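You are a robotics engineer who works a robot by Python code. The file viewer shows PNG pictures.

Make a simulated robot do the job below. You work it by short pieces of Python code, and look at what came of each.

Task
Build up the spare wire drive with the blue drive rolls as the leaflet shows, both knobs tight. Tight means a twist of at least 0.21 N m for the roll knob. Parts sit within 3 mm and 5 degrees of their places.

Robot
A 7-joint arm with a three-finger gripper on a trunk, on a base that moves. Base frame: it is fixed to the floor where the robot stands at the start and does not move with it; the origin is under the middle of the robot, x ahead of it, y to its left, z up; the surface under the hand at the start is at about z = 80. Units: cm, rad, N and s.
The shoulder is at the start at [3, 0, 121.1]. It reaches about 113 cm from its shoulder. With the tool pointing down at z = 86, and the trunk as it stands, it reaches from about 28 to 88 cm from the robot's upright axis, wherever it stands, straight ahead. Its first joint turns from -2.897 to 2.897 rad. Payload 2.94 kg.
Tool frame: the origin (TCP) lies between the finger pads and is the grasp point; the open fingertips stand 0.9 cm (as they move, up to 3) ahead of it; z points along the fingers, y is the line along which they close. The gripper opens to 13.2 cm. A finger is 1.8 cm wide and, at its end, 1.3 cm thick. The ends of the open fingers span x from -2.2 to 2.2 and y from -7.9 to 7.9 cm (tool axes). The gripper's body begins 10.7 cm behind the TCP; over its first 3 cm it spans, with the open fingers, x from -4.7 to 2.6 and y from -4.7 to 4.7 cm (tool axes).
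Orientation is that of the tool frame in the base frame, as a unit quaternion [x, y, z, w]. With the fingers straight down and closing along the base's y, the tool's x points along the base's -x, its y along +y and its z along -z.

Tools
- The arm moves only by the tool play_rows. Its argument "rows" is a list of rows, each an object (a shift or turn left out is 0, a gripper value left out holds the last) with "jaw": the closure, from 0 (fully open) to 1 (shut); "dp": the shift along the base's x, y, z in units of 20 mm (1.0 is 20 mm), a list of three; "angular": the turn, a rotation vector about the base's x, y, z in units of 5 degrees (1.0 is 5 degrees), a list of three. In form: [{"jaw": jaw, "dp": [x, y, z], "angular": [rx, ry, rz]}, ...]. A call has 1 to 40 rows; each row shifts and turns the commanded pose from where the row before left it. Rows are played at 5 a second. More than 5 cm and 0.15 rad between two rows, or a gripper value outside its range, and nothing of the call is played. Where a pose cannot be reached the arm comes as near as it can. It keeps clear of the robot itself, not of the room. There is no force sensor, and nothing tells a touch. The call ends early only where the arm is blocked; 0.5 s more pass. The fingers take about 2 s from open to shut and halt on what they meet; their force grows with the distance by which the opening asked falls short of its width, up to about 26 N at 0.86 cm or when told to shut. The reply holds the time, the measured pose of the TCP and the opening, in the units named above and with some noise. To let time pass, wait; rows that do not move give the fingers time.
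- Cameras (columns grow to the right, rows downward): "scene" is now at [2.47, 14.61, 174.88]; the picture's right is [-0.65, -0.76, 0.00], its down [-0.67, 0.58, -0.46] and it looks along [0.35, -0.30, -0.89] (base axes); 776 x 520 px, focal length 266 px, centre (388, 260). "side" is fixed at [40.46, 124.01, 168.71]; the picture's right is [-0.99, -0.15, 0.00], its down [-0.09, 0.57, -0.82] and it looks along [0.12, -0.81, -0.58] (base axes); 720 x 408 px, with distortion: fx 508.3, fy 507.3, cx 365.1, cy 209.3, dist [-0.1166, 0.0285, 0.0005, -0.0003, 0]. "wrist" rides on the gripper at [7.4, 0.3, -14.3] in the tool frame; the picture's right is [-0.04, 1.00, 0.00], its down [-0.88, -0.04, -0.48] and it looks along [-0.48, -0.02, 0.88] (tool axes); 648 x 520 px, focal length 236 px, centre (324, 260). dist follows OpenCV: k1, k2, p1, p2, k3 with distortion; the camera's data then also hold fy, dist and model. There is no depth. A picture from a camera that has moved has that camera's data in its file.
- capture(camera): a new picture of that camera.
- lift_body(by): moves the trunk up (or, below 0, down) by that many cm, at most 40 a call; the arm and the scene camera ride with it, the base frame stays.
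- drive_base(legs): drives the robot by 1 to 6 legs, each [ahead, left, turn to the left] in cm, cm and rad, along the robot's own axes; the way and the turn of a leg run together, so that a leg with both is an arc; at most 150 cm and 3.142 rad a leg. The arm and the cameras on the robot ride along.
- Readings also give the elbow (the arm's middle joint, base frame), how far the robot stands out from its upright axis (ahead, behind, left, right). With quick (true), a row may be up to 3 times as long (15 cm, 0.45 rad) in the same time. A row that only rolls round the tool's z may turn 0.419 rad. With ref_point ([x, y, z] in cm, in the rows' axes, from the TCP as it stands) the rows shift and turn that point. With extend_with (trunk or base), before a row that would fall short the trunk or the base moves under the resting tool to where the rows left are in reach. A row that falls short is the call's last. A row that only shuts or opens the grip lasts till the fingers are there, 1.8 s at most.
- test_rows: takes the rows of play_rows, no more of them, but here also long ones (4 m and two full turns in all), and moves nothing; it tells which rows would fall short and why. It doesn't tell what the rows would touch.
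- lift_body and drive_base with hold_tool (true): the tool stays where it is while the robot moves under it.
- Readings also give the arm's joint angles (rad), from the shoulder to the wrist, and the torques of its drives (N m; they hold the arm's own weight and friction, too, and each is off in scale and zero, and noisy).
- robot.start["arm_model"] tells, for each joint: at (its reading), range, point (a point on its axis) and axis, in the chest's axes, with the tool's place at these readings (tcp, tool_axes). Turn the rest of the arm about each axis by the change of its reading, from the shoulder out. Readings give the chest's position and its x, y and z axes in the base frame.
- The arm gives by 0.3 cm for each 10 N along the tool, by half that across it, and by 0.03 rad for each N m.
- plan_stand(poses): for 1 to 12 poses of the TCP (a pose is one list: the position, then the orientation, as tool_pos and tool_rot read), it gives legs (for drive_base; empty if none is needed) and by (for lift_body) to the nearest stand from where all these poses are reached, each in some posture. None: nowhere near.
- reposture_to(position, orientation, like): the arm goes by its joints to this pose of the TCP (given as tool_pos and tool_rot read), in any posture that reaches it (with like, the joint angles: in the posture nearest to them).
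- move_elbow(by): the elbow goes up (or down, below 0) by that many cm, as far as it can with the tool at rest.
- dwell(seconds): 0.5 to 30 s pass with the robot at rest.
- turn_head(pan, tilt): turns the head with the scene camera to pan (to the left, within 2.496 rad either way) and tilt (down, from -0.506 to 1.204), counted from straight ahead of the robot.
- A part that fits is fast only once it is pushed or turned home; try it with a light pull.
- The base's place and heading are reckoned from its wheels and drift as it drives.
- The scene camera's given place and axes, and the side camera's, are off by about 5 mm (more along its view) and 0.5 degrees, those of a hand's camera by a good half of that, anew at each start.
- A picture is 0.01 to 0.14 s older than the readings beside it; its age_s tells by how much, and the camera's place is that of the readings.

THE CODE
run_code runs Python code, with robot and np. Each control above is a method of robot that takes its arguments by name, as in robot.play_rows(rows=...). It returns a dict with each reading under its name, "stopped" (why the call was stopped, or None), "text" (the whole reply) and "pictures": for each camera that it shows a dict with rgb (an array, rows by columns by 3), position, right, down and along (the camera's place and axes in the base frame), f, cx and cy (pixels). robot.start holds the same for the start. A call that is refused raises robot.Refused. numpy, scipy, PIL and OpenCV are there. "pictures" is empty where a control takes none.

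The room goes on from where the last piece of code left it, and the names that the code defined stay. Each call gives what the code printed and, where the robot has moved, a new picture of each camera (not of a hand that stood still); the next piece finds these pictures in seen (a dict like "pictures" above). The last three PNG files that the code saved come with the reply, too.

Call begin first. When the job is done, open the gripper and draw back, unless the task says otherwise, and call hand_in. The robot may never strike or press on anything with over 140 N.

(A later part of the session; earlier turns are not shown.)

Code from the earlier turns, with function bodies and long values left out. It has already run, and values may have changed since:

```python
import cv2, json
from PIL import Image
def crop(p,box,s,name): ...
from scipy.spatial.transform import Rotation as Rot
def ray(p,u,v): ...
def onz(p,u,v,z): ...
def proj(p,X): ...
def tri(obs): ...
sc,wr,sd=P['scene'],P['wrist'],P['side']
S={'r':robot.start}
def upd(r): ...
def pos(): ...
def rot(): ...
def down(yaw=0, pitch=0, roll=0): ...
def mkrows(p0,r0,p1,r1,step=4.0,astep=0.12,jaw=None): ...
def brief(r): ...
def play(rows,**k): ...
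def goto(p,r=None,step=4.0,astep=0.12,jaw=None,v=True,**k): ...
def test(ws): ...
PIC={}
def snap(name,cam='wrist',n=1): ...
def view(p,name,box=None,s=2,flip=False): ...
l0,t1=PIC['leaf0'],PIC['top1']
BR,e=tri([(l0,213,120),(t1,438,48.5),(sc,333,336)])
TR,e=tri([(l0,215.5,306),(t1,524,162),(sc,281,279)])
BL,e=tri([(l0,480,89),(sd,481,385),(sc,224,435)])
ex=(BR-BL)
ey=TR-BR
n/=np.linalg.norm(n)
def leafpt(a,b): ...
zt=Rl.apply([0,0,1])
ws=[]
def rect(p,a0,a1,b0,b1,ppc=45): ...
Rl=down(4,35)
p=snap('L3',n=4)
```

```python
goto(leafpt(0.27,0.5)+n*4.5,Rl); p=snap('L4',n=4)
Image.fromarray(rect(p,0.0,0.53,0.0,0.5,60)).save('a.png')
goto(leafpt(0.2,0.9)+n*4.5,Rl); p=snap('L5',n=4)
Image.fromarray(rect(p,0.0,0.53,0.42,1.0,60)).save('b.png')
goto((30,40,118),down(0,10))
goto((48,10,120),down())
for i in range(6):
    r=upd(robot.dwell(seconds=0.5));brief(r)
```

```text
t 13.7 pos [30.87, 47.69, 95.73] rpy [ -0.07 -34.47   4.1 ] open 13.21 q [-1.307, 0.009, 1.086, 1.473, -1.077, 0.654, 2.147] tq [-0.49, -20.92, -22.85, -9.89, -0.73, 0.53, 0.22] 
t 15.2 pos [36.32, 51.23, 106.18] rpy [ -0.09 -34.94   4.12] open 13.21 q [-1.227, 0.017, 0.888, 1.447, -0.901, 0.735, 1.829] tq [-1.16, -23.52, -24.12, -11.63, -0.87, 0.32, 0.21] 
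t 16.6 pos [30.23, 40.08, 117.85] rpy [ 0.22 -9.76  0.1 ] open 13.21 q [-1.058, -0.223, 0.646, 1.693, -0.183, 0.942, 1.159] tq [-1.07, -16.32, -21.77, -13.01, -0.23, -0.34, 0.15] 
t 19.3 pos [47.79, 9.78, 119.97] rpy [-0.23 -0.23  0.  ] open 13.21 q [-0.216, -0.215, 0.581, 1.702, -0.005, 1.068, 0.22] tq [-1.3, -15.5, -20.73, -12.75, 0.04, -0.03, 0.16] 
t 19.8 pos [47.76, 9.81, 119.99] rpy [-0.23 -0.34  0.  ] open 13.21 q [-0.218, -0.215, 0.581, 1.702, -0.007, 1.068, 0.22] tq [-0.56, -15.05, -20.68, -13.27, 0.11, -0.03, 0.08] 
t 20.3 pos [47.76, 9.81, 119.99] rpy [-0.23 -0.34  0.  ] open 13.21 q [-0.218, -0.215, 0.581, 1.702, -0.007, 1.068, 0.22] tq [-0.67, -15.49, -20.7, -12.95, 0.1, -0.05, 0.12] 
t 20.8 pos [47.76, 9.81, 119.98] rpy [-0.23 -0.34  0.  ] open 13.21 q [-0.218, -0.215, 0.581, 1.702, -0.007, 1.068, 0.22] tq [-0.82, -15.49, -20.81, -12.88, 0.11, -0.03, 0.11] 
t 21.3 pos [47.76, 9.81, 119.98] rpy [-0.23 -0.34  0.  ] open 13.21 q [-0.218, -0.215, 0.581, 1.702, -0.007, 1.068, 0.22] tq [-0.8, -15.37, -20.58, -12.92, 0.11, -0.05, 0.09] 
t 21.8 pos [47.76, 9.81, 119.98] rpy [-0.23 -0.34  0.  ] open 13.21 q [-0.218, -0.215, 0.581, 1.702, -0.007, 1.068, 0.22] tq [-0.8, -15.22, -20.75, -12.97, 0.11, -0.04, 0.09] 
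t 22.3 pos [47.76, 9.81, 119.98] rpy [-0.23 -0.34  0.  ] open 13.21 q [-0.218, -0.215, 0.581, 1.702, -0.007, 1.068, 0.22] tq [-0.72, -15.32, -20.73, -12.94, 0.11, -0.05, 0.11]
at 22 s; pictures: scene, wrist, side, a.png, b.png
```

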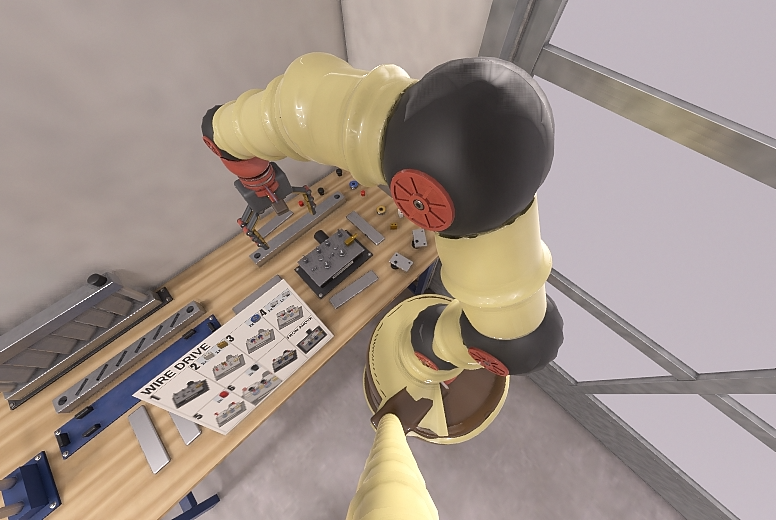

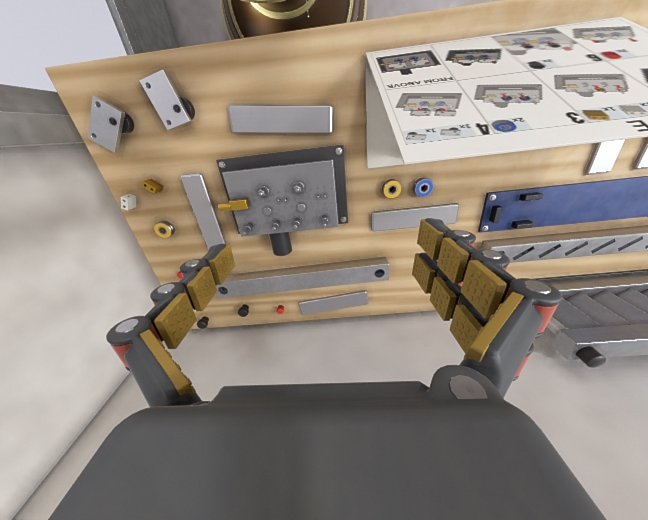

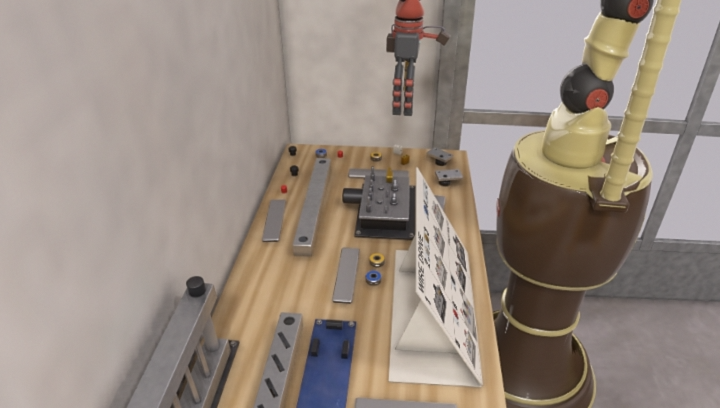

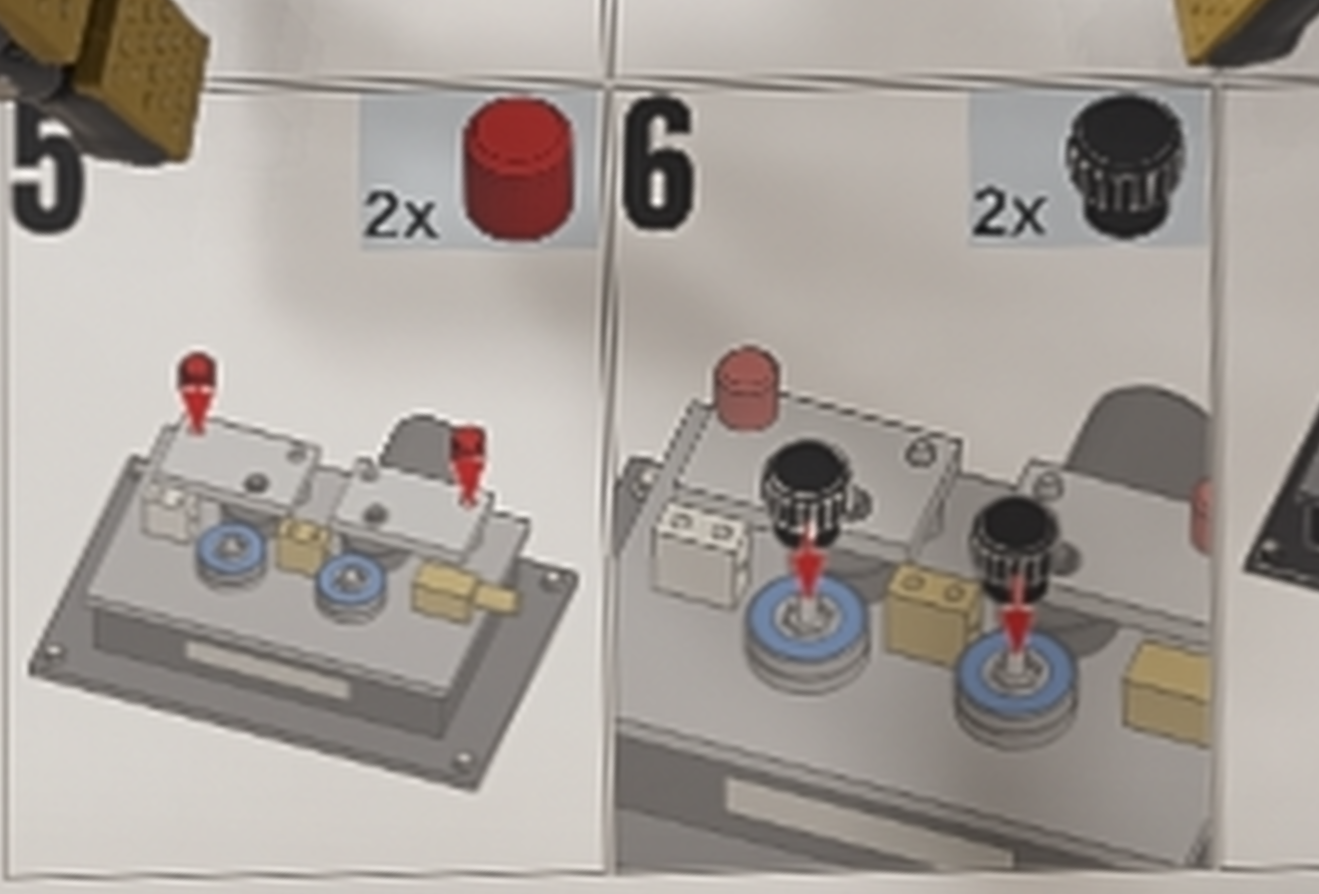

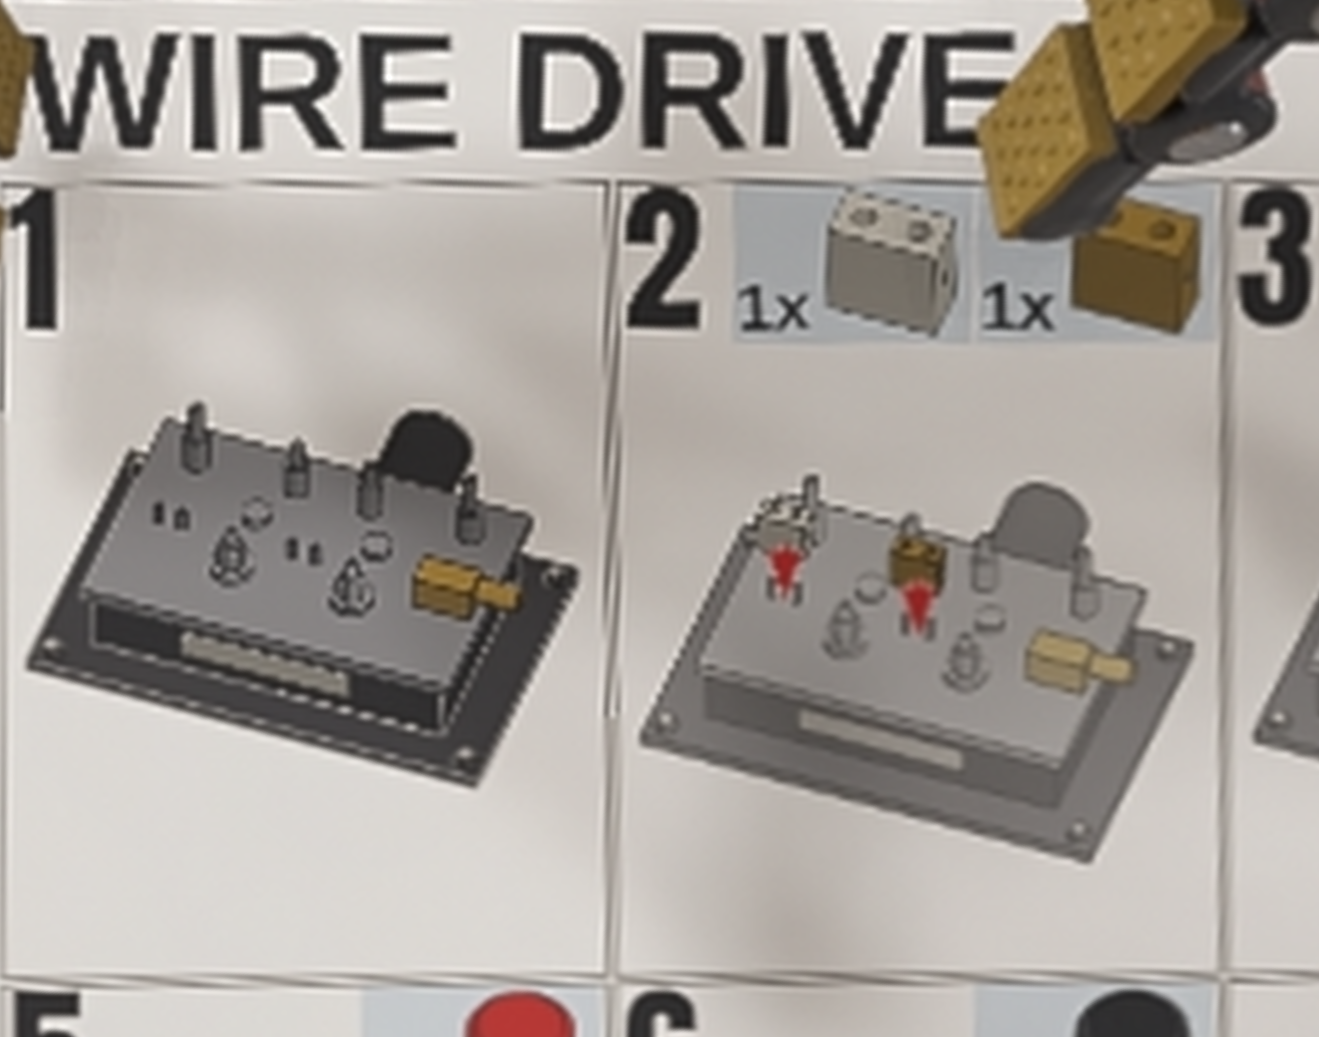

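```python
goto((58,0,102),down(0)); p=snap('D0',n=4)
view(p,'a.png',(150,60,500,340),4,True)
goto((58,0,96),down(4,-10)); p=snap('D1',n=4)
view(p,'b.png',(130,40,520,340),3.6,True)
```

```text
t 24.8 pos [58.19, 0.11, 102.22] rpy [-0.23  0.11 -0.  ] open 13.21 q [-0.002, 0.143, 0.7, 1.515, -0.003, 0.782, 0.003] tq [-1.2, -24.51, -23.22, -10.58, 0.02, 0.11, 0.14] 
t 25.7 pos [57.77, 0.12, 95.82] rpy [-0.    9.98  3.91] open 13.21 q [-0.003, 0.332, 0.688, 1.403, -0.012, 0.89, -0.058] tq [-1.08, -27.52, -22.97, -9.71, -0.02, 0.32, 0.08]
at 26 s; pictures: scene, wrist, side, a.png, b.png
```

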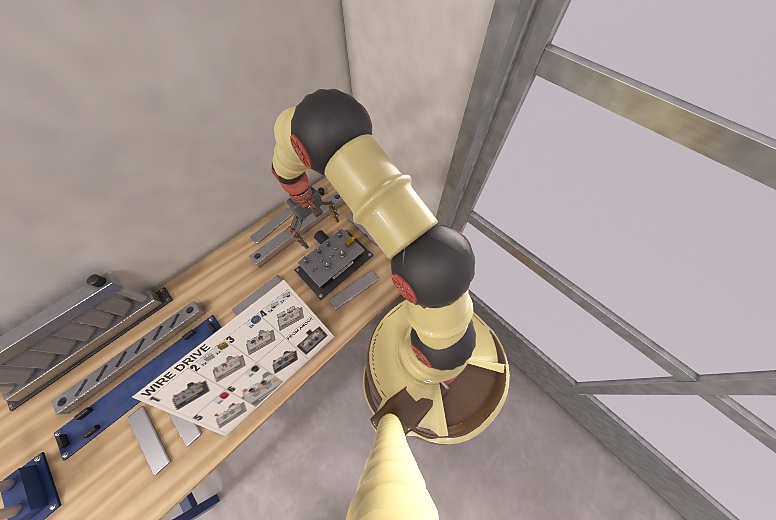

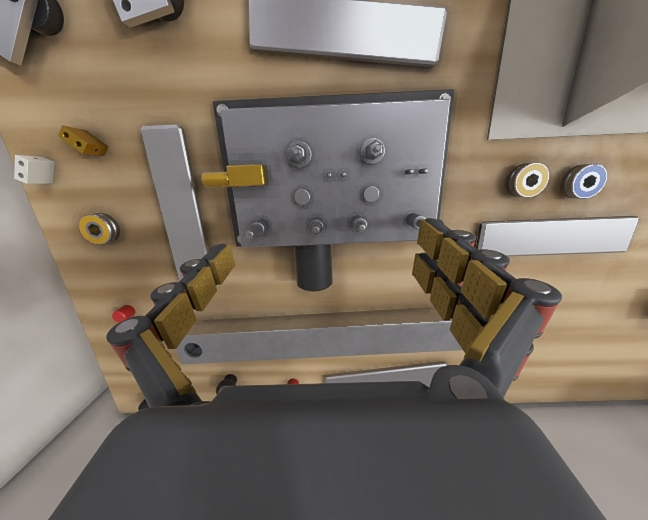

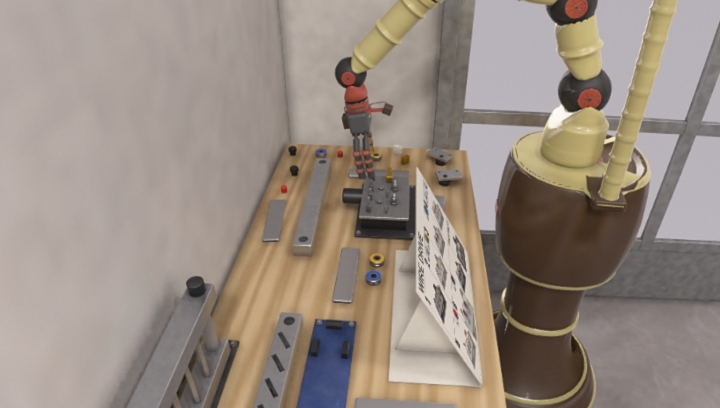

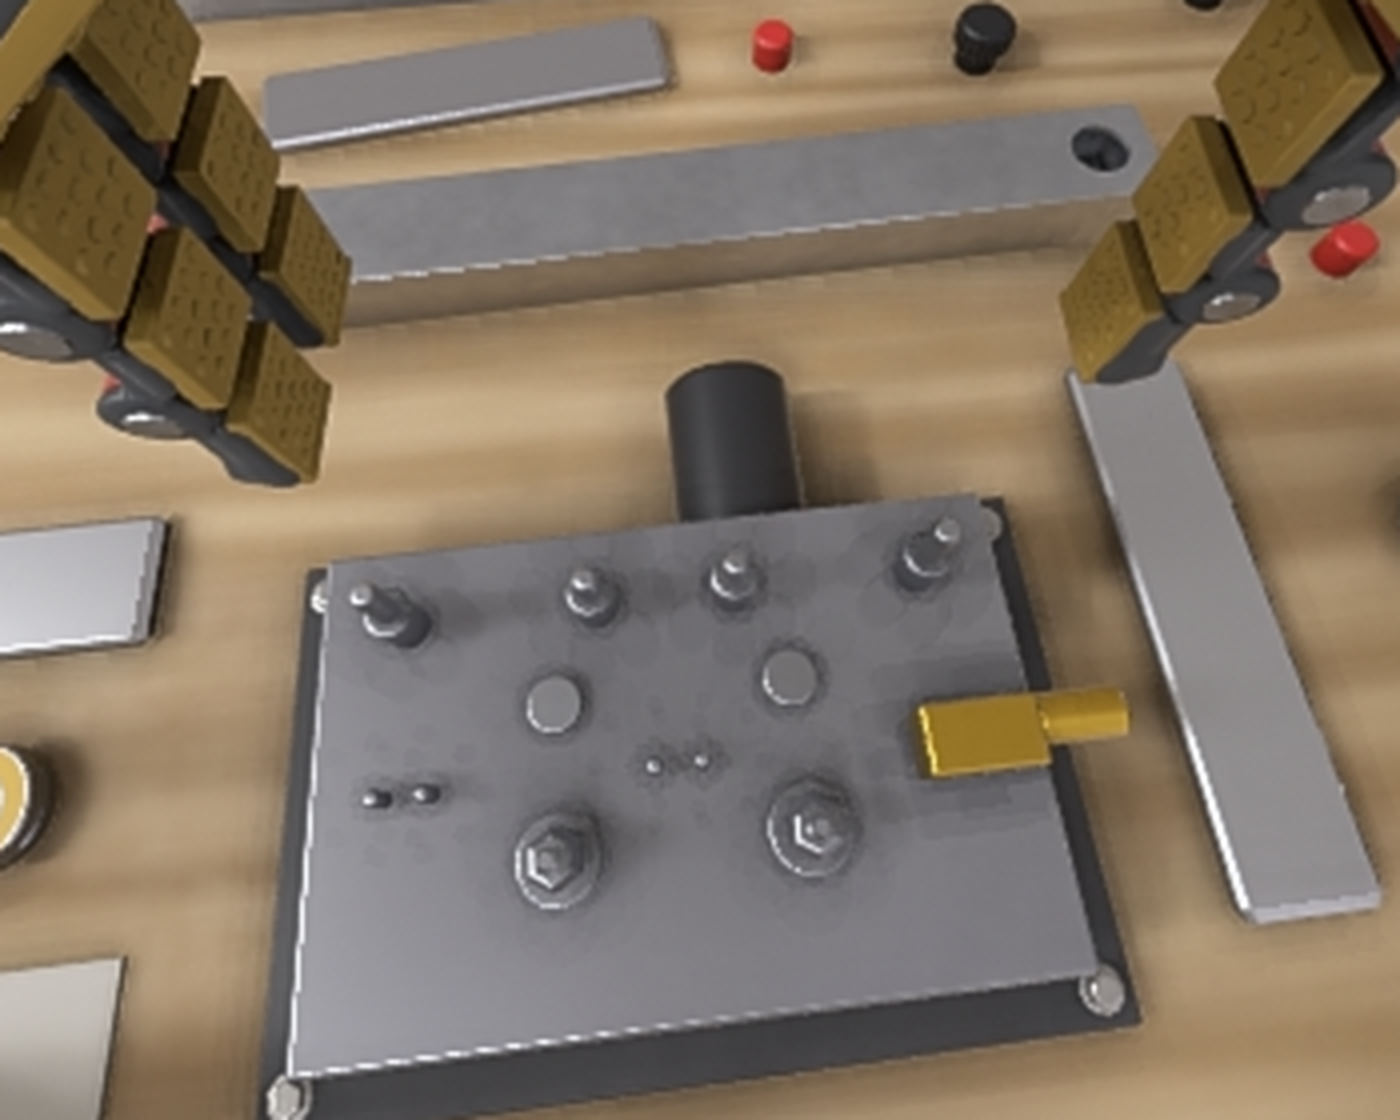

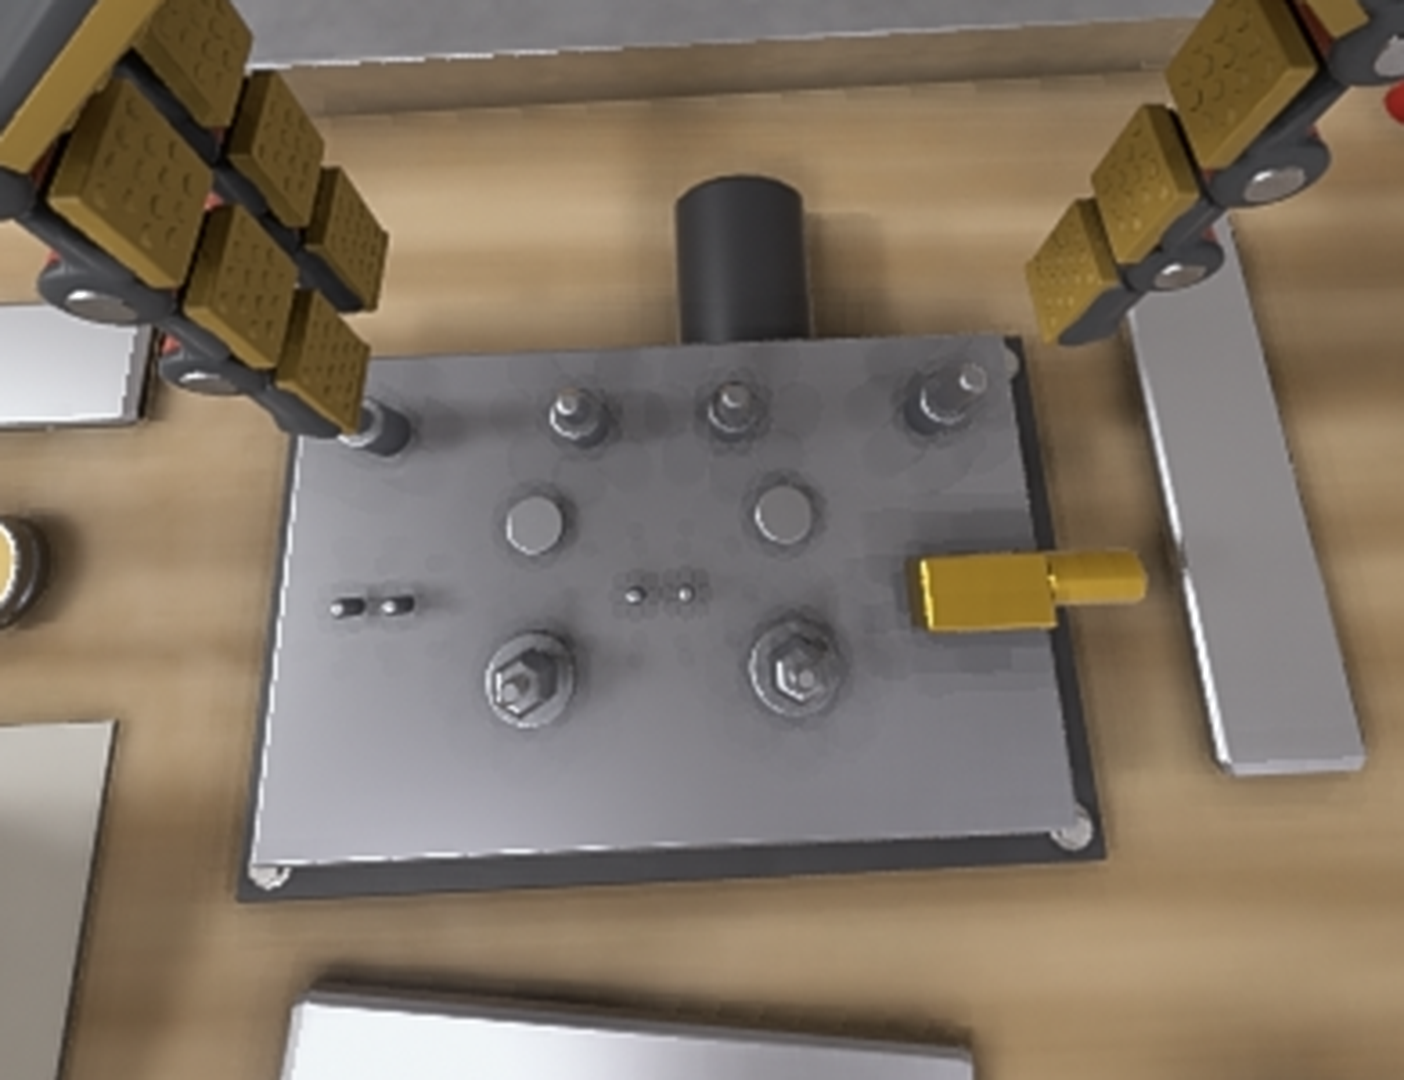

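```python
def yawto(p,yaw,pitch=0,roll=0,v=True,**k):
    # go by steps of at most 90 deg of yaw, so that the way round is defined
    y0=S.get('yaw',0); n=int(np.ceil(abs(yaw-y0)/100)) or 1; p0=pos(); r0=rot(); rows=[]
    pa,ra=p0,r0
    for i in range(1,n+1):
        pb=p0+(np.array(p,float)-p0)*i/n; rb=down(y0+(yaw-y0)*i/n,pitch,roll)
        rows+=mkrows(pa,ra,pb,rb,**k); pa,ra=pb,rb
    res=play(rows); S['yaw']=yaw
    if v: brief(res)
    return res
S['yaw']=4
for nm,pp,yw,pt in [('D2',(54,0,97),4,20),('D3',(55,2,97),50,0),('D4',(54,2,97),94,0),('D5',(53,0,97),140,0),('D6',(56,-2,97),-40,0),('D7',(54,-2,97),-86,0),('D8',(53,0,97),-135,0),('D9',(51,0,97),-165,0)]:
    yawto(pp,yw,pt); upd(robot.dwell(seconds=0.5)); snap(nm,n=3)
def sheet(names,name,box=None,s=1,cols=2):
    ims=[]
    for k in names:
        im=Image.fromarray(PIC[k]['rgb'])
        if box: im=im.crop(box)
        ims.append(im.resize((int(im.width*s),int(im.height*s)),Image.LANCZOS))
    w,h=ims[0].size; sh=Image.new('RGB',(w*cols,h*((len(ims)+cols-1)//cols)))
    for i,im in enumerate(ims): sh.paste(im,(w*(i%cols),h*(i//cols)))
    sh.save(name)
sheet(['D2','D3','D4','D5'],'a.png',(124,60,524,360),2)
sheet(['D6','D7','D8','D9'],'b.png',(124,60,524,360),2)
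```

```text
t 27.2 pos [54.19, -0.19, 96.87] rpy [  0.11 -20.17   3.94] open 13.21 q [0.024, -0.096, 0.932, 1.778, 0.201, 0.178, -0.283] tq [-0.67, -18.96, -21.63, -8.67, 0.02, -0.67, 0.22] 
t 29.8 pos [54.95, 2.09, 97.07] rpy [-0.21  0.1  50.41] open 13.21 q [-0.038, 0.11, 0.815, 1.555, -0.002, 0.66, -0.838] tq [-0.28, -23.2, -22.14, -9.34, 0.14, 0.0, 0.14] 
t 32.2 pos [53.93, 1.79, 96.86] rpy [-0.07  0.25 93.73] open 13.21 q [-0.037, 0.094, 0.817, 1.581, -0.003, 0.646, -1.597] tq [-1.05, -22.33, -22.69, -9.75, -0.08, 0.2, 0.15] 
t 34.5 pos [53.23, 0.24, 97.04] rpy [  0.29  -0.14 140.12] open 13.21 q [-0.003, 0.068, 0.815, 1.607, 0.0, 0.653, -2.442] tq [-0.12, -22.61, -22.56, -9.26, -0.16, 0.14, 0.07] 
t 40.9 pos [55.93, -2.06, 97.02] rpy [ -0.36  -0.01 -40.13] open 13.21 q [0.038, 0.141, 0.771, 1.55, -0.007, 0.679, 0.667] tq [-1.12, -23.85, -22.72, -9.68, -0.01, -0.09, 0.08] 
t 43.2 pos [54.11, -2.0, 97.11] rpy [  0.17   0.16 -86.51] open 13.21 q [0.042, 0.098, 0.784, 1.606, 0.005, 0.648, 1.464] tq [-0.91, -22.24, -22.78, -10.18, -0.01, -0.1, 0.08] 
t 45.8 pos [52.85, -0.05, 97.01] rpy [   0.47   -0.07 -134.97] open 13.21 q [-0.002, 0.075, 0.791, 1.639, -0.01, 0.63, 2.368] tq [-0.26, -21.55, -21.7, -9.4, 0.03, -0.24, 0.11] 
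t 47.8 pos [51.05, 0.02, 96.91] rpy [  -0.01   -0.11 -165.18] open 13.21 q [0.0, 0.042, 0.799, 1.684, 0.002, 0.614, 2.882] tq [-1.02, -20.48, -21.89, -9.61, -0.08, 0.02, 0.09]
at 48 s; pictures: scene, wrist, side, a.png, b.png
```

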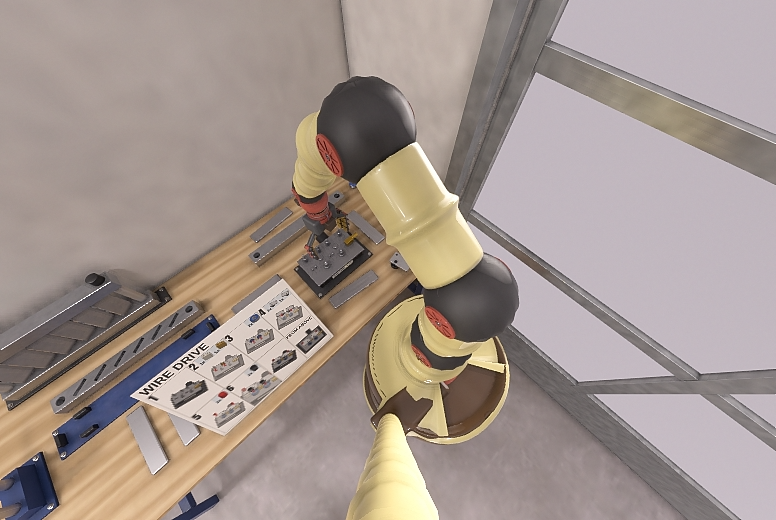

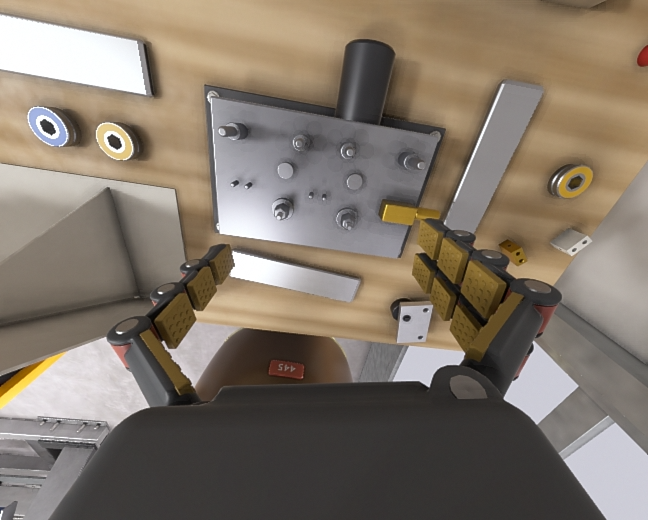

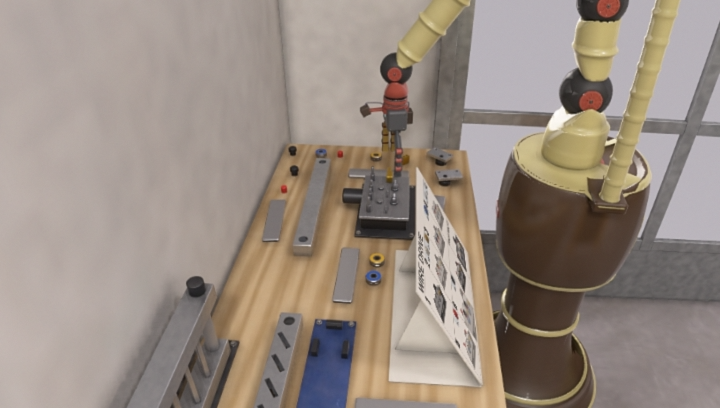

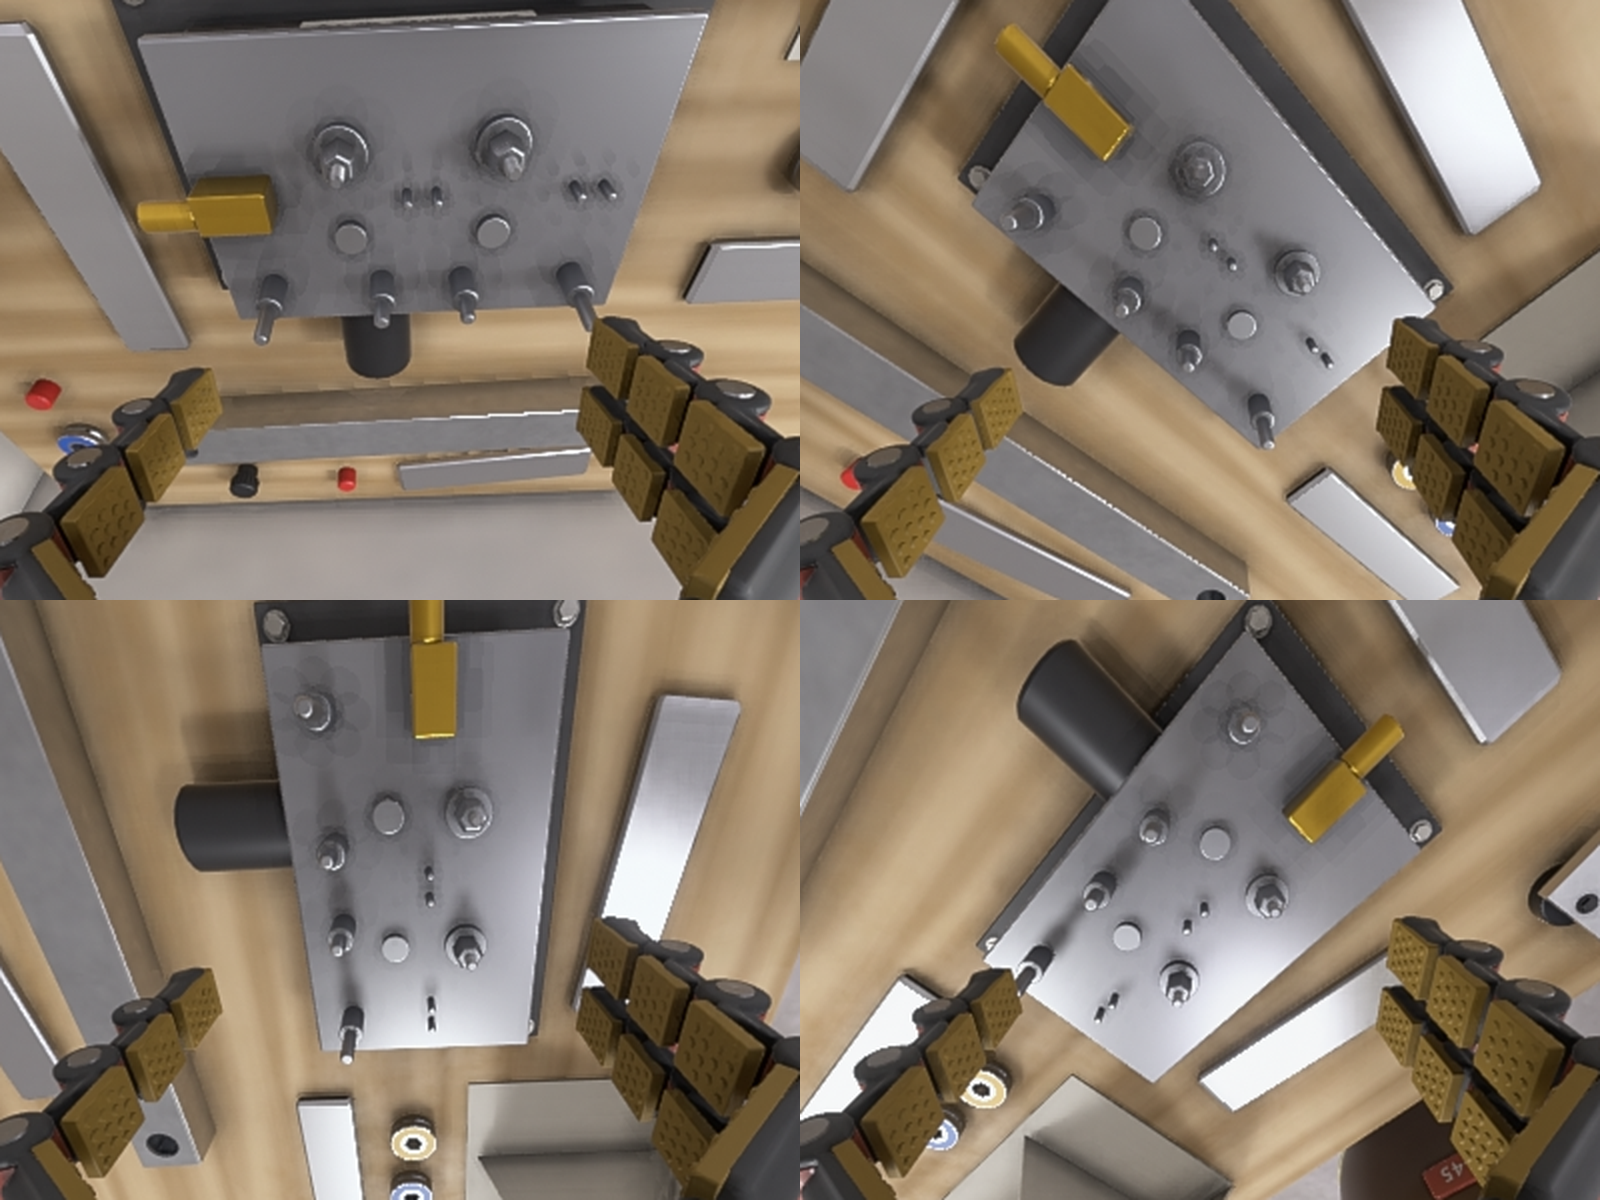

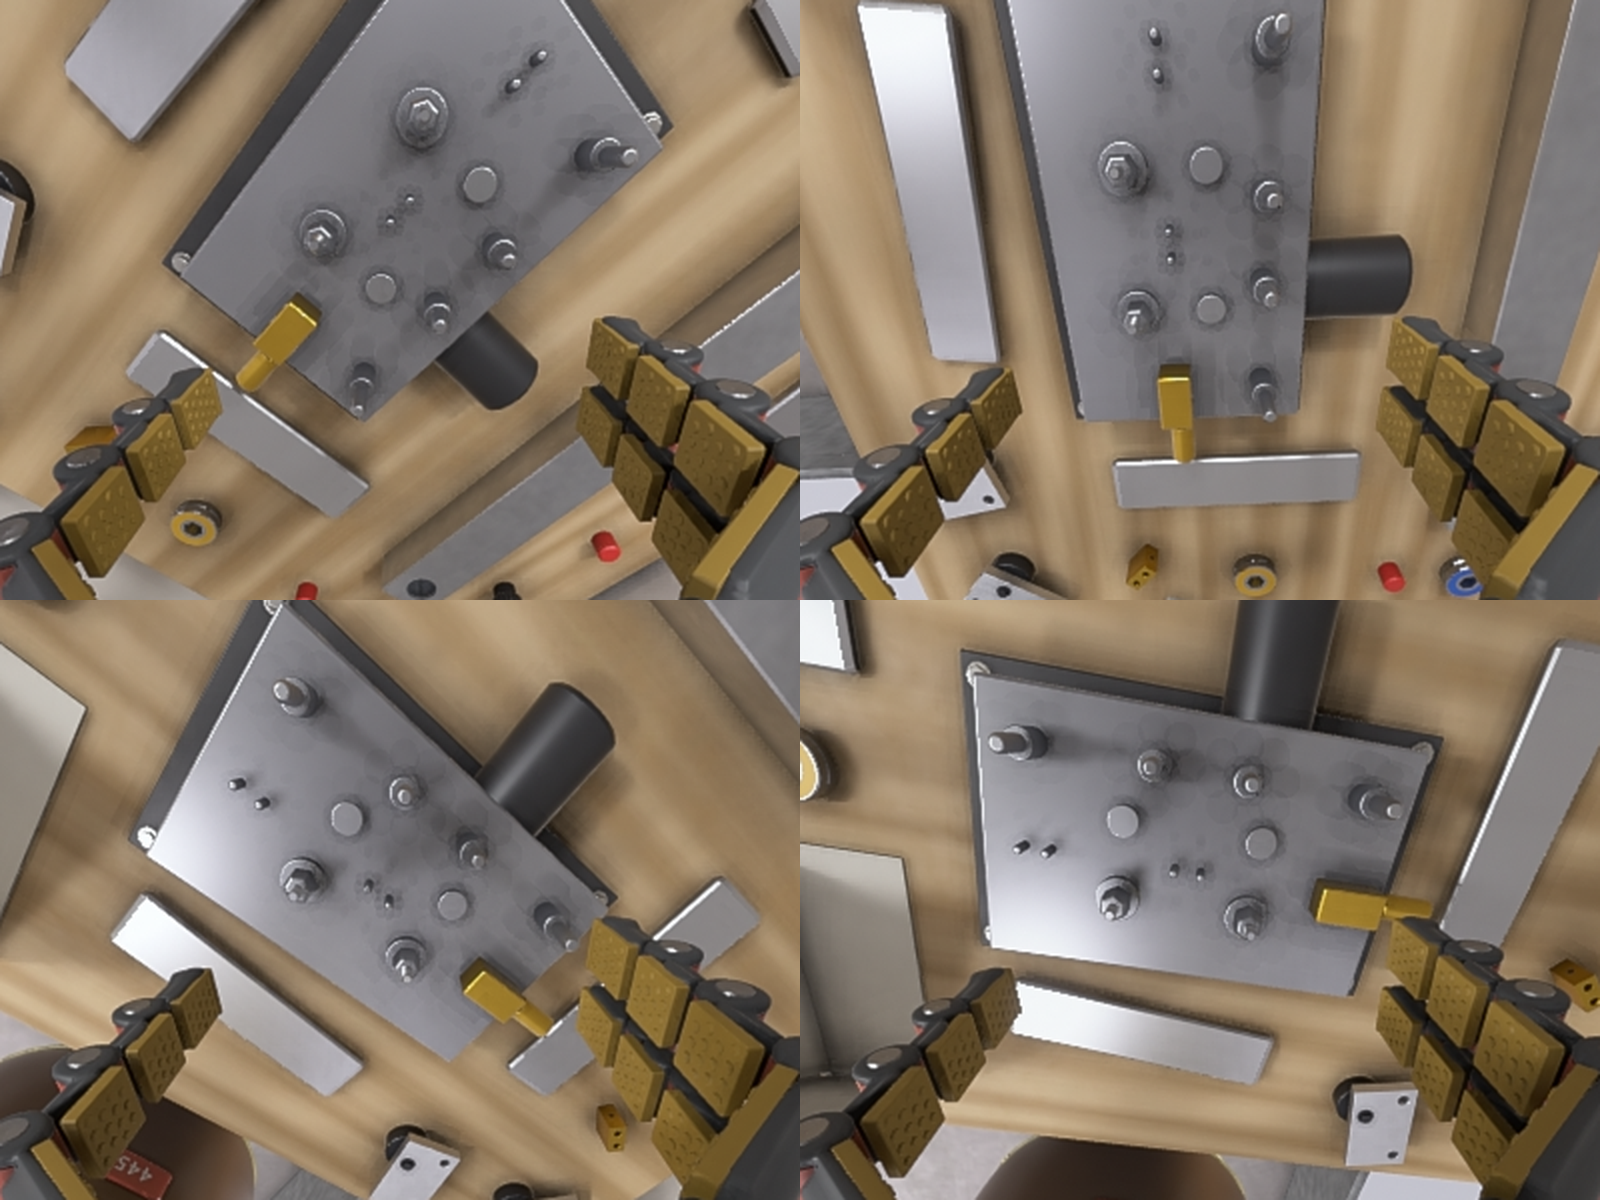

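```python
from scipy.optimize import least_squares
def camR(p): return np.array([p['right'],p['down'],p['along']]).T
Rs=[p['tr'].inv()*Rot.from_matrix(camR(p)) for p in PIC.values()]
Rn=Rot.concatenate(Rs).mean(); tn=np.mean([p['tr'].inv().apply(p['position']-p['tp']) for p in PIC.values()],0)
print(Rn.as_matrix(),tn,np.std([p['tr'].inv().apply(p['position']-p['tp']) for p in PIC.values()],0),np.std([(r*Rn.inv()).as_rotvec() for r in Rs],0))
raw={
'D2':((0,0),dict(padR=(350,238),padL=(492,233),p4=(262,338),p3=(383,322),p2=(468,317),sR=(338,180),sL=(515,172),cNR=(139,36),cNL=(708,13),cFR=(241,319),wa=(612,194),wb=(582,196),ba=(437,201),bb=(407,203))),
'D3':((800,0),dict(padR=(1145,232),padL=(1241,325),p4=(1008,221),p3=(1121,311),p2=(1186,366),p1=(1268,443),sR=(1199,173),sL=(1303,283),cFR=(973,204),cNL=(1433,311),wa=(1330,364),wb=(1315,349),ba=(1232,267),bb=(1213,247))),
'D4':((0,600),dict(padR=(388,816),padL=(395,948),p4=(303,706),p3=(327,861),p2=(337,951),p1=(347,1058),sR=(475,819),sL=(473,963),cFR=(262,645),cNR=(567,628),cFL=(322,1050),cNL=(528,1043),wa=(432,1027),wb=(431,1006),ba=(430,903),bb=(429,877))),
'D5':((800,600),dict(padR=(1215,843),padL=(1126,937),p4=(1248,723),p3=(1150,834),p2=(1090,902),sR=(1276,909),sL=(1179,1001),cFR=(1246,632),cNR=(1426,848),cNL=(1156,1081),cFL=(985,961),wa=(1098,1019),wb=(1112,1005),ba=(1187,931),bb=(1205,912))),
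'D6':((0,0),dict(padR=(380,288),padL=(480,185),p4=(358,410),p3=(439,323),p2=(509,259),p1=(630,157),sR=(318,239),sL=(424,113),cNR=(181,277),cFL=(662,145),wa=(541,56),wb=(516,84),ba=(410,200),bb=(390,222))),
'D7':((800,0),dict(padR=(1211,309),padL=(1206,164),p4=(1270,414),p3=(1272,298),p2=(1275,200),p1=(1282,22),sR=(1135,324),sL=(1120,173),cNR=(1084,419),cFR=(1299,413),wa=(1154,33),wb=(1157,74),ba=(1168,232),bb=(1171,260))),
'D8':((0,600),dict(padR=(452,905),padL=(346,818),p4=(572,945),p3=(479,860),p2=(404,797),p1=(282,690),sR=(407,974),sL=(297,885),cNR=(455,1061),cNL=(147,854),cFL=(282,606),wa=(234,785),wb=(260,805),ba=(368,889),bb=(389,905))),
'D9':((800,600),dict(padR=(1261,843),padL=(1123,821),p4=(1396,810),p3=(1251,782),p2=(1152,766),p1=(997,743),sR=(1248,930),sL=(1110,912),cNR=(1351,994),cNL=(990,946),cFL=(976,675),cFR=(1433,753),wa=(1018,850),wb=(1045,854),ba=(1174,873),bb=(1201,878))),
}
OBS=[]
for k,(o,d) in raw.items():
    for nm,(x,y) in d.items(): OBS.append((k,nm,124+(x-o[0])/2,60+(y-o[1])/2))
for nm,(x,y) in dict(padL=(553,704),padR=(789,676),p1=(361,596),p2=(583,582),p3=(735,565),p4=(946,531),sL=(544,862),sR=(818,830),cNL=(288,1078),cNR=(1098,973),cFL=(329,564),cFR=(976,493),wa=(370,799),wb=(421,794),ba=(653,766),bb=(701,761)).items(): OBS.append(('D0',nm,500-x/4,340-y/4))
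for nm,(x,y) in dict(padL=(534,524),padR=(783,514),p2=(567,403),p3=(733,397),p4=(971,379),sL=(513,691),sR=(805,679),cNL=(250,865),cNR=(1077,833),cFR=(1005,337),wa=(338,609),wb=(389,607),ba=(634,596),bb=(685,594)).items(): OBS.append(('D1',nm,520-x/3.6,340-y/3.6))
CAL=np.zeros(7)
def cal(p,c=None):
    c=CAL if c is None else c
    Rc=camR(p); q=dict(p); R2=Rc@Rot.from_rotvec(c[3:6]).as_matrix()
    q['position']=np.array(p['position'])+Rc@c[:3]; q['right'],q['down'],q['along']=R2.T; q['f']=p['f']*(1+c[6]); return q
names=sorted({o[1] for o in OBS})
X0=np.array([tri([(PIC[k],u,v) for k,nm,u,v in OBS if nm==a])[0] for a in names])
def res(x,fixf=False):
    c=x[:7].copy();X=x[7:].reshape(-1,3); C={k:cal(PIC[k],c) for k in {o[0] for o in OBS}}
    return np.concatenate([proj(C[k],X[names.index(nm)])[0]-(u,v) for k,nm,u,v in OBS]+[c[:3]/0.3*0.3,c[3:6]/0.005*0.3,[c[6]/0.002*0.3]])
x0=np.r_[np.zeros(7),X0.ravel()];print('rms0',np.sqrt(np.mean(res(x0)**2)))
s=least_squares(res,x0,loss='soft_l1',f_scale=0.5);print('rms',np.sqrt(np.mean(s.fun**2)),s.x[:7])
for a,X in zip(names,s.x[7:].reshape(-1,3)): print(a,X)
e=s.fun[:-7].reshape(-1,2)
for k in sorted({o[0] for o in OBS}): 
    ee=e[[o[0]==k for o in OBS]];print(k,ee.mean(0),ee.std(0))
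```

```text
[[-0.043 -0.879 -0.475]
 [ 0.999 -0.038 -0.021]
 [ 0.    -0.476  0.88 ]] [  7.314   0.242 -14.312] [0.101 0.134 0.041] [0.001 0.001 0.001]
rms0 1.13000334460874
rms 1.0066690810141363 [ 0.074  0.027 -0.333  0.002 -0.004  0.01  -0.002]
ba [52.441  1.718 86.646]
bb [52.52   0.304 86.6  ]
cFL [59.169 12.327 85.244]
cFR [60.44  -9.622 85.278]
cNL [45.557 11.677 85.203]
cNR [ 46.63  -10.508  84.974]
p1 [57.018  9.519 90.087]
p2 [57.294  3.481 89.141]
p3 [57.542 -0.918 89.097]
p4 [57.88  -6.968 90.197]
padL [54.37   4.75  85.845]
padR [54.739 -2.523 85.841]
sL [50.238  4.489 88.404]
sR [50.663 -2.7   88.278]
wa [52.014  9.792 86.516]
wb [52.087  8.363 86.604]
D0 [ 0.156 -0.045] [0.195 0.284]
D1 [0.244 0.524] [0.407 0.411]
D2 [-2.094  0.499] [0.796 0.621]
D3 [ 0.838 -0.819] [0.611 0.736]
D4 [0.825 0.219] [0.47  0.678]
D5 [-0.417 -0.336] [0.926 0.377]
D6 [0.672 0.242] [0.443 0.632]
D7 [-0.86   0.577] [0.822 0.49 ]
D8 [-1.03   0.347] [0.684 1.218]
D9 [-0.028 -1.471] [0.653 0.788]
at 48 s; pictures: none, as the robot has not moved
```

```python
ks=list(PIC)
A=np.concatenate([np.c_[PIC[k]['tr'].as_matrix(),np.eye(3)] for k in ks]);b=np.concatenate([PIC[k]['position']-PIC[k]['tp'] for k in ks])
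x=np.linalg.lstsq(A,b,rcond=None)[0];print(x);print((A@x-b).reshape(-1,3))
V=sorted({o[0] for o in OBS})
def res2(x):
    c=x[:7].copy();dv=x[7:7+6*len(V)].reshape(-1,6);X=x[7+6*len(V):].reshape(-1,3)
    C={}
    for k,d in zip(V,dv):
        q=cal(PIC[k],c);Rd=Rot.from_rotvec(d[3:]);tp=PIC[k]['tp']
        q['position']=tp+Rd.apply(q['position']-tp)+d[:3]
        for a in('right','down','along'): q[a]=Rd.apply(q[a])
        C[k]=q
    return np.concatenate([proj(C[k],X[names.index(nm)])[0]-(u,v) for k,nm,u,v in OBS]+[c[:3]/0.3*0.3,c[3:6]/0.005*0.3,[c[6]/0.002*0.3],(dv[:,:3]/0.1*0.3).ravel(),(dv[:,3:]/0.004*0.3).ravel()])
s2=least_squares(res2,np.r_[s.x[:7],np.zeros(6*len(V)),s.x[7:]],loss='soft_l1',f_scale=0.5)
print('rms',np.sqrt(np.mean(s2.fun[:2*len(OBS)]**2)),s2.x[:7])
for k,d in zip(V,s2.x[7:7+6*len(V)].reshape(-1,6)): print(k,d[:3],np.degrees(d[3:]),PIC[k]['q'])
for a,X in zip(names,s2.x[7+6*len(V):].reshape(-1,3)): print(a,X)
print(S['r']['text'])
```

```text
[  7.336   0.262 -14.391   0.072  -0.034  -0.069]
[[ 0.095 -0.052  0.036]
 [ 0.153  0.065  0.04 ]
 [ 0.058  0.147 -0.028]
 [-0.072  0.005 -0.085]
 [-0.033 -0.228 -0.071]
 [-0.002  0.117 -0.024]
 [ 0.105  0.019  0.062]
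 [-0.048 -0.103 -0.015]
 [-0.065  0.095  0.065]
 [-0.185  0.165  0.075]
 [ 0.045 -0.185  0.019]
 [-0.045 -0.012  0.022]
 [-0.115 -0.141  0.012]
 [ 0.127  0.176 -0.085]
 [ 0.077  0.041 -0.092]
 [ 0.037 -0.087  0.052]
 [-0.198 -0.011 -0.   ]
 [ 0.065 -0.011  0.017]]
rms 0.5740586635540335 [ 0.07  -0.147 -0.174 -0.002 -0.001 -0.002  0.002]
D0 [-0.003  0.029 -0.068] [0.127 0.106 0.05 ] [-0.002, 0.143, 0.7, 1.515, -0.003, 0.782, 0.003]
D1 [ 0.046 -0.004 -0.016] [ 0.181 -0.174  0.053] [-0.003, 0.332, 0.688, 1.403, -0.012, 0.89, -0.058]
D2 [-0.007 -0.145  0.119] [-0.175 -0.087  0.028] [0.024, -0.098, 0.932, 1.778, 0.201, 0.18, -0.283]
D3 [-0.113  0.041  0.006] [-0.293 -0.025  0.045] [-0.038, 0.11, 0.815, 1.553, -0.002, 0.66, -0.836]
D4 [-0.03   0.001  0.074] [-0.033  0.247  0.057] [-0.037, 0.094, 0.817, 1.581, -0.003, 0.646, -1.593]
D5 [ 0.024  0.004 -0.126] [ 0.097 -0.115 -0.246] [-0.003, 0.068, 0.815, 1.607, -0.002, 0.653, -2.44]
D6 [ 0.096  0.03  -0.038] [ 0.1   -0.001  0.109] [0.038, 0.14, 0.771, 1.552, -0.007, 0.679, 0.661]
D7 [-0.075 -0.004  0.082] [-0.246 -0.037 -0.054] [0.042, 0.098, 0.784, 1.606, 0.005, 0.649, 1.461]
D8 [-0.067  0.037 -0.007] [0.055 0.028 0.036] [-0.002, 0.075, 0.791, 1.639, -0.01, 0.628, 2.365]
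D9 [ 0.155 -0.021 -0.02 ] [ 0.121  0.066 -0.168] [0.0, 0.042, 0.799, 1.684, 0.002, 0.614, 2.88]
ba [52.458  1.664 86.654]
bb [52.554  0.264 86.621]
cFL [58.973 12.269 85.288]
cFR [60.468 -9.418 85.447]
cNL [45.538 11.434 85.208]
cNR [ 46.878 -10.462  84.996]
p1 [56.841  9.495 89.999]
p2 [57.251  3.486 89.037]
p3 [57.549 -0.876 89.083]
p4 [57.935 -6.876 90.099]
padL [54.309  4.681 85.893]
padR [54.769 -2.501 85.899]
sL [50.258  4.4   88.334]
sR [50.729 -2.731 88.15 ]
wa [51.922  9.648 86.545]
wb [52.024  8.236 86.622]
t: 48.3
tool_pos: [51.05, 0.02, 96.92]
tool_rot: [0.991, 0.13, -0.001, 0.0]
opening: 13.21
joint angles: [0.0, 0.042, 0.799, 1.684, 0.002, 0.614, 2.88]
joint torques: [-0.69, -20.59, -21.6, -9.47, -0.06, -0.07, 0.08]
elbow: [23.43, 0.12, 155.32]
trunk travel left (down, up): [-27.5, 26.5]
robot x, y, heading: [0.11, 0.24, -0.002]
stands out: [60.6, 27.0, 27.0, 27.0]
chest position: [0.46, 0.09, 121.04]
chest axes: [[1.0, 0.0, -0.004], [0.0, 1.0, -0.0009], [0.004, 0.0009, 1.0]]
head pan, tilt: [-0.709, 1.091]
at 48 s; pictures: none, as the robot has not moved
```

```python
tn=np.array([7.336,0.262,-14.391])
def fit(mode,intr,sp,sr):
    def f(x):
        c=x[:10];dv=x[10:10+6*len(V)].reshape(-1,6);X=x[10+6*len(V):].reshape(-1,3);out=[]
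        C={}
        for k,d in zip(V,dv):
            p=PIC[k];Rc=camR(p)
            if mode=='cam': o=np.array(p['position'])
            elif mode=='tool': o=p['tp']+p['tr'].apply(tn);Rc=(p['tr']*Rn).as_matrix()
            o=o+Rc@c[:3];Rc=Rc@Rot.from_rotvec(c[3:6]).as_matrix()
            Rd=Rot.from_rotvec(d[3:]).as_matrix();C[k]=(p['tp']+Rd@(o-p['tp'])+d[:3],Rd@Rc)
        for k,nm,u,v in OBS:
            o,Rc=C[k];q=(X[names.index(nm)]-o)@Rc;q=q[:2]/q[2];q=q*(1+c[9]*(q@q))
            out.append(q*235.9*(1+c[6])+[324+c[7],260+c[8]]-(u,v))
        return np.concatenate(out+[c[:3]/0.3*0.3,c[3:6]/0.005*0.3,c[6:]/np.array([0.02,5,5,0.1])*0.3*(1 if intr else 100),(dv[:,:3]/sp*0.3).ravel(),(dv[:,3:]/sr*0.3).ravel()])
    r=least_squares(f,np.r_[np.zeros(10),np.zeros(6*len(V)),s.x[7:]],loss='soft_l1',f_scale=0.5)
    print(mode,intr,sp,sr,'rms',np.sqrt(np.mean(r.fun[:2*len(OBS)]**2)),r.x[:10]);return r
for m in('cam','tool'):
    for it in(0,1):
        r=fit(m,it,0.001,0.00004)
r=fit('cam',1,0.1,0.004)
for k,d in zip(V,r.x[10:10+6*len(V)].reshape(-1,6)): print(k,d[:3],np.degrees(d[3:]))
for a,X in zip(names,r.x[10+6*len(V):].reshape(-1,3)): print(a,X)
```

```text
cam 0 0.001 4e-05 rms 1.0129985865194964 [ 0.076  0.031 -0.373  0.002 -0.005  0.01  -0.    -0.02   0.001  0.   ]
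cam 1 0.001 4e-05 rms 0.9983635972190157 [-0.011 -0.016 -0.222  0.002 -0.007  0.008 -0.01  -1.623 -0.731 -0.002]
tool 0 0.001 4e-05 rms 0.9334133752033658 [ 0.073  0.078 -0.405  0.001  0.002 -0.011  0.    -0.014 -0.013 -0.001]
tool 1 0.001 4e-05 rms 0.9301258731288535 [ 0.046  0.038 -0.528  0.003 -0.002 -0.009  0.007 -0.998 -0.794 -0.005]
cam 1 0.1 0.004 rms 0.5668526106118641 [ 0.074 -0.204 -0.19   0.004 -0.001 -0.002  0.003 -0.086 -2.112  0.003]
D0 [-0.012  0.03  -0.063] [0.132 0.106 0.054]
D1 [ 0.043 -0.007 -0.002] [ 0.194 -0.161  0.056]
D2 [-0.007 -0.15   0.129] [-0.153 -0.066  0.027]
D3 [-0.116  0.042  0.011] [-0.324 -0.001  0.076]
D4 [-0.023  0.009  0.058] [-0.085  0.278  0.055]
D5 [ 0.022  0.001 -0.144] [ 0.115 -0.172 -0.279]
D6 [ 0.094  0.03  -0.028] [0.1   0.011 0.082]
D7 [-0.07  -0.008  0.059] [-0.239 -0.025 -0.054]
D8 [-0.058  0.037 -0.011] [0.072 0.046 0.045]
D9 [ 0.151 -0.02  -0.013] [ 0.118  0.012 -0.167]
ba [52.455  1.667 86.671]
bb [52.551  0.263 86.632]
cFL [58.989 12.304 85.258]
cFR [60.486 -9.433 85.467]
cNL [45.52  11.442 85.225]
cNR [ 46.857 -10.484  84.998]
p1 [56.852  9.527 89.968]
p2 [57.261  3.492 89.043]
p3 [57.558 -0.877 89.09 ]
p4 [57.947 -6.891 90.097]
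padL [54.311  4.689 85.91 ]
padR [54.771 -2.506 85.918]
sL [50.244  4.411 88.334]
sR [50.72  -2.74  88.154]
wa [51.919  9.666 86.551]
wb [52.02   8.252 86.629]
at 48 s; pictures: none, as the robot has not moved
```

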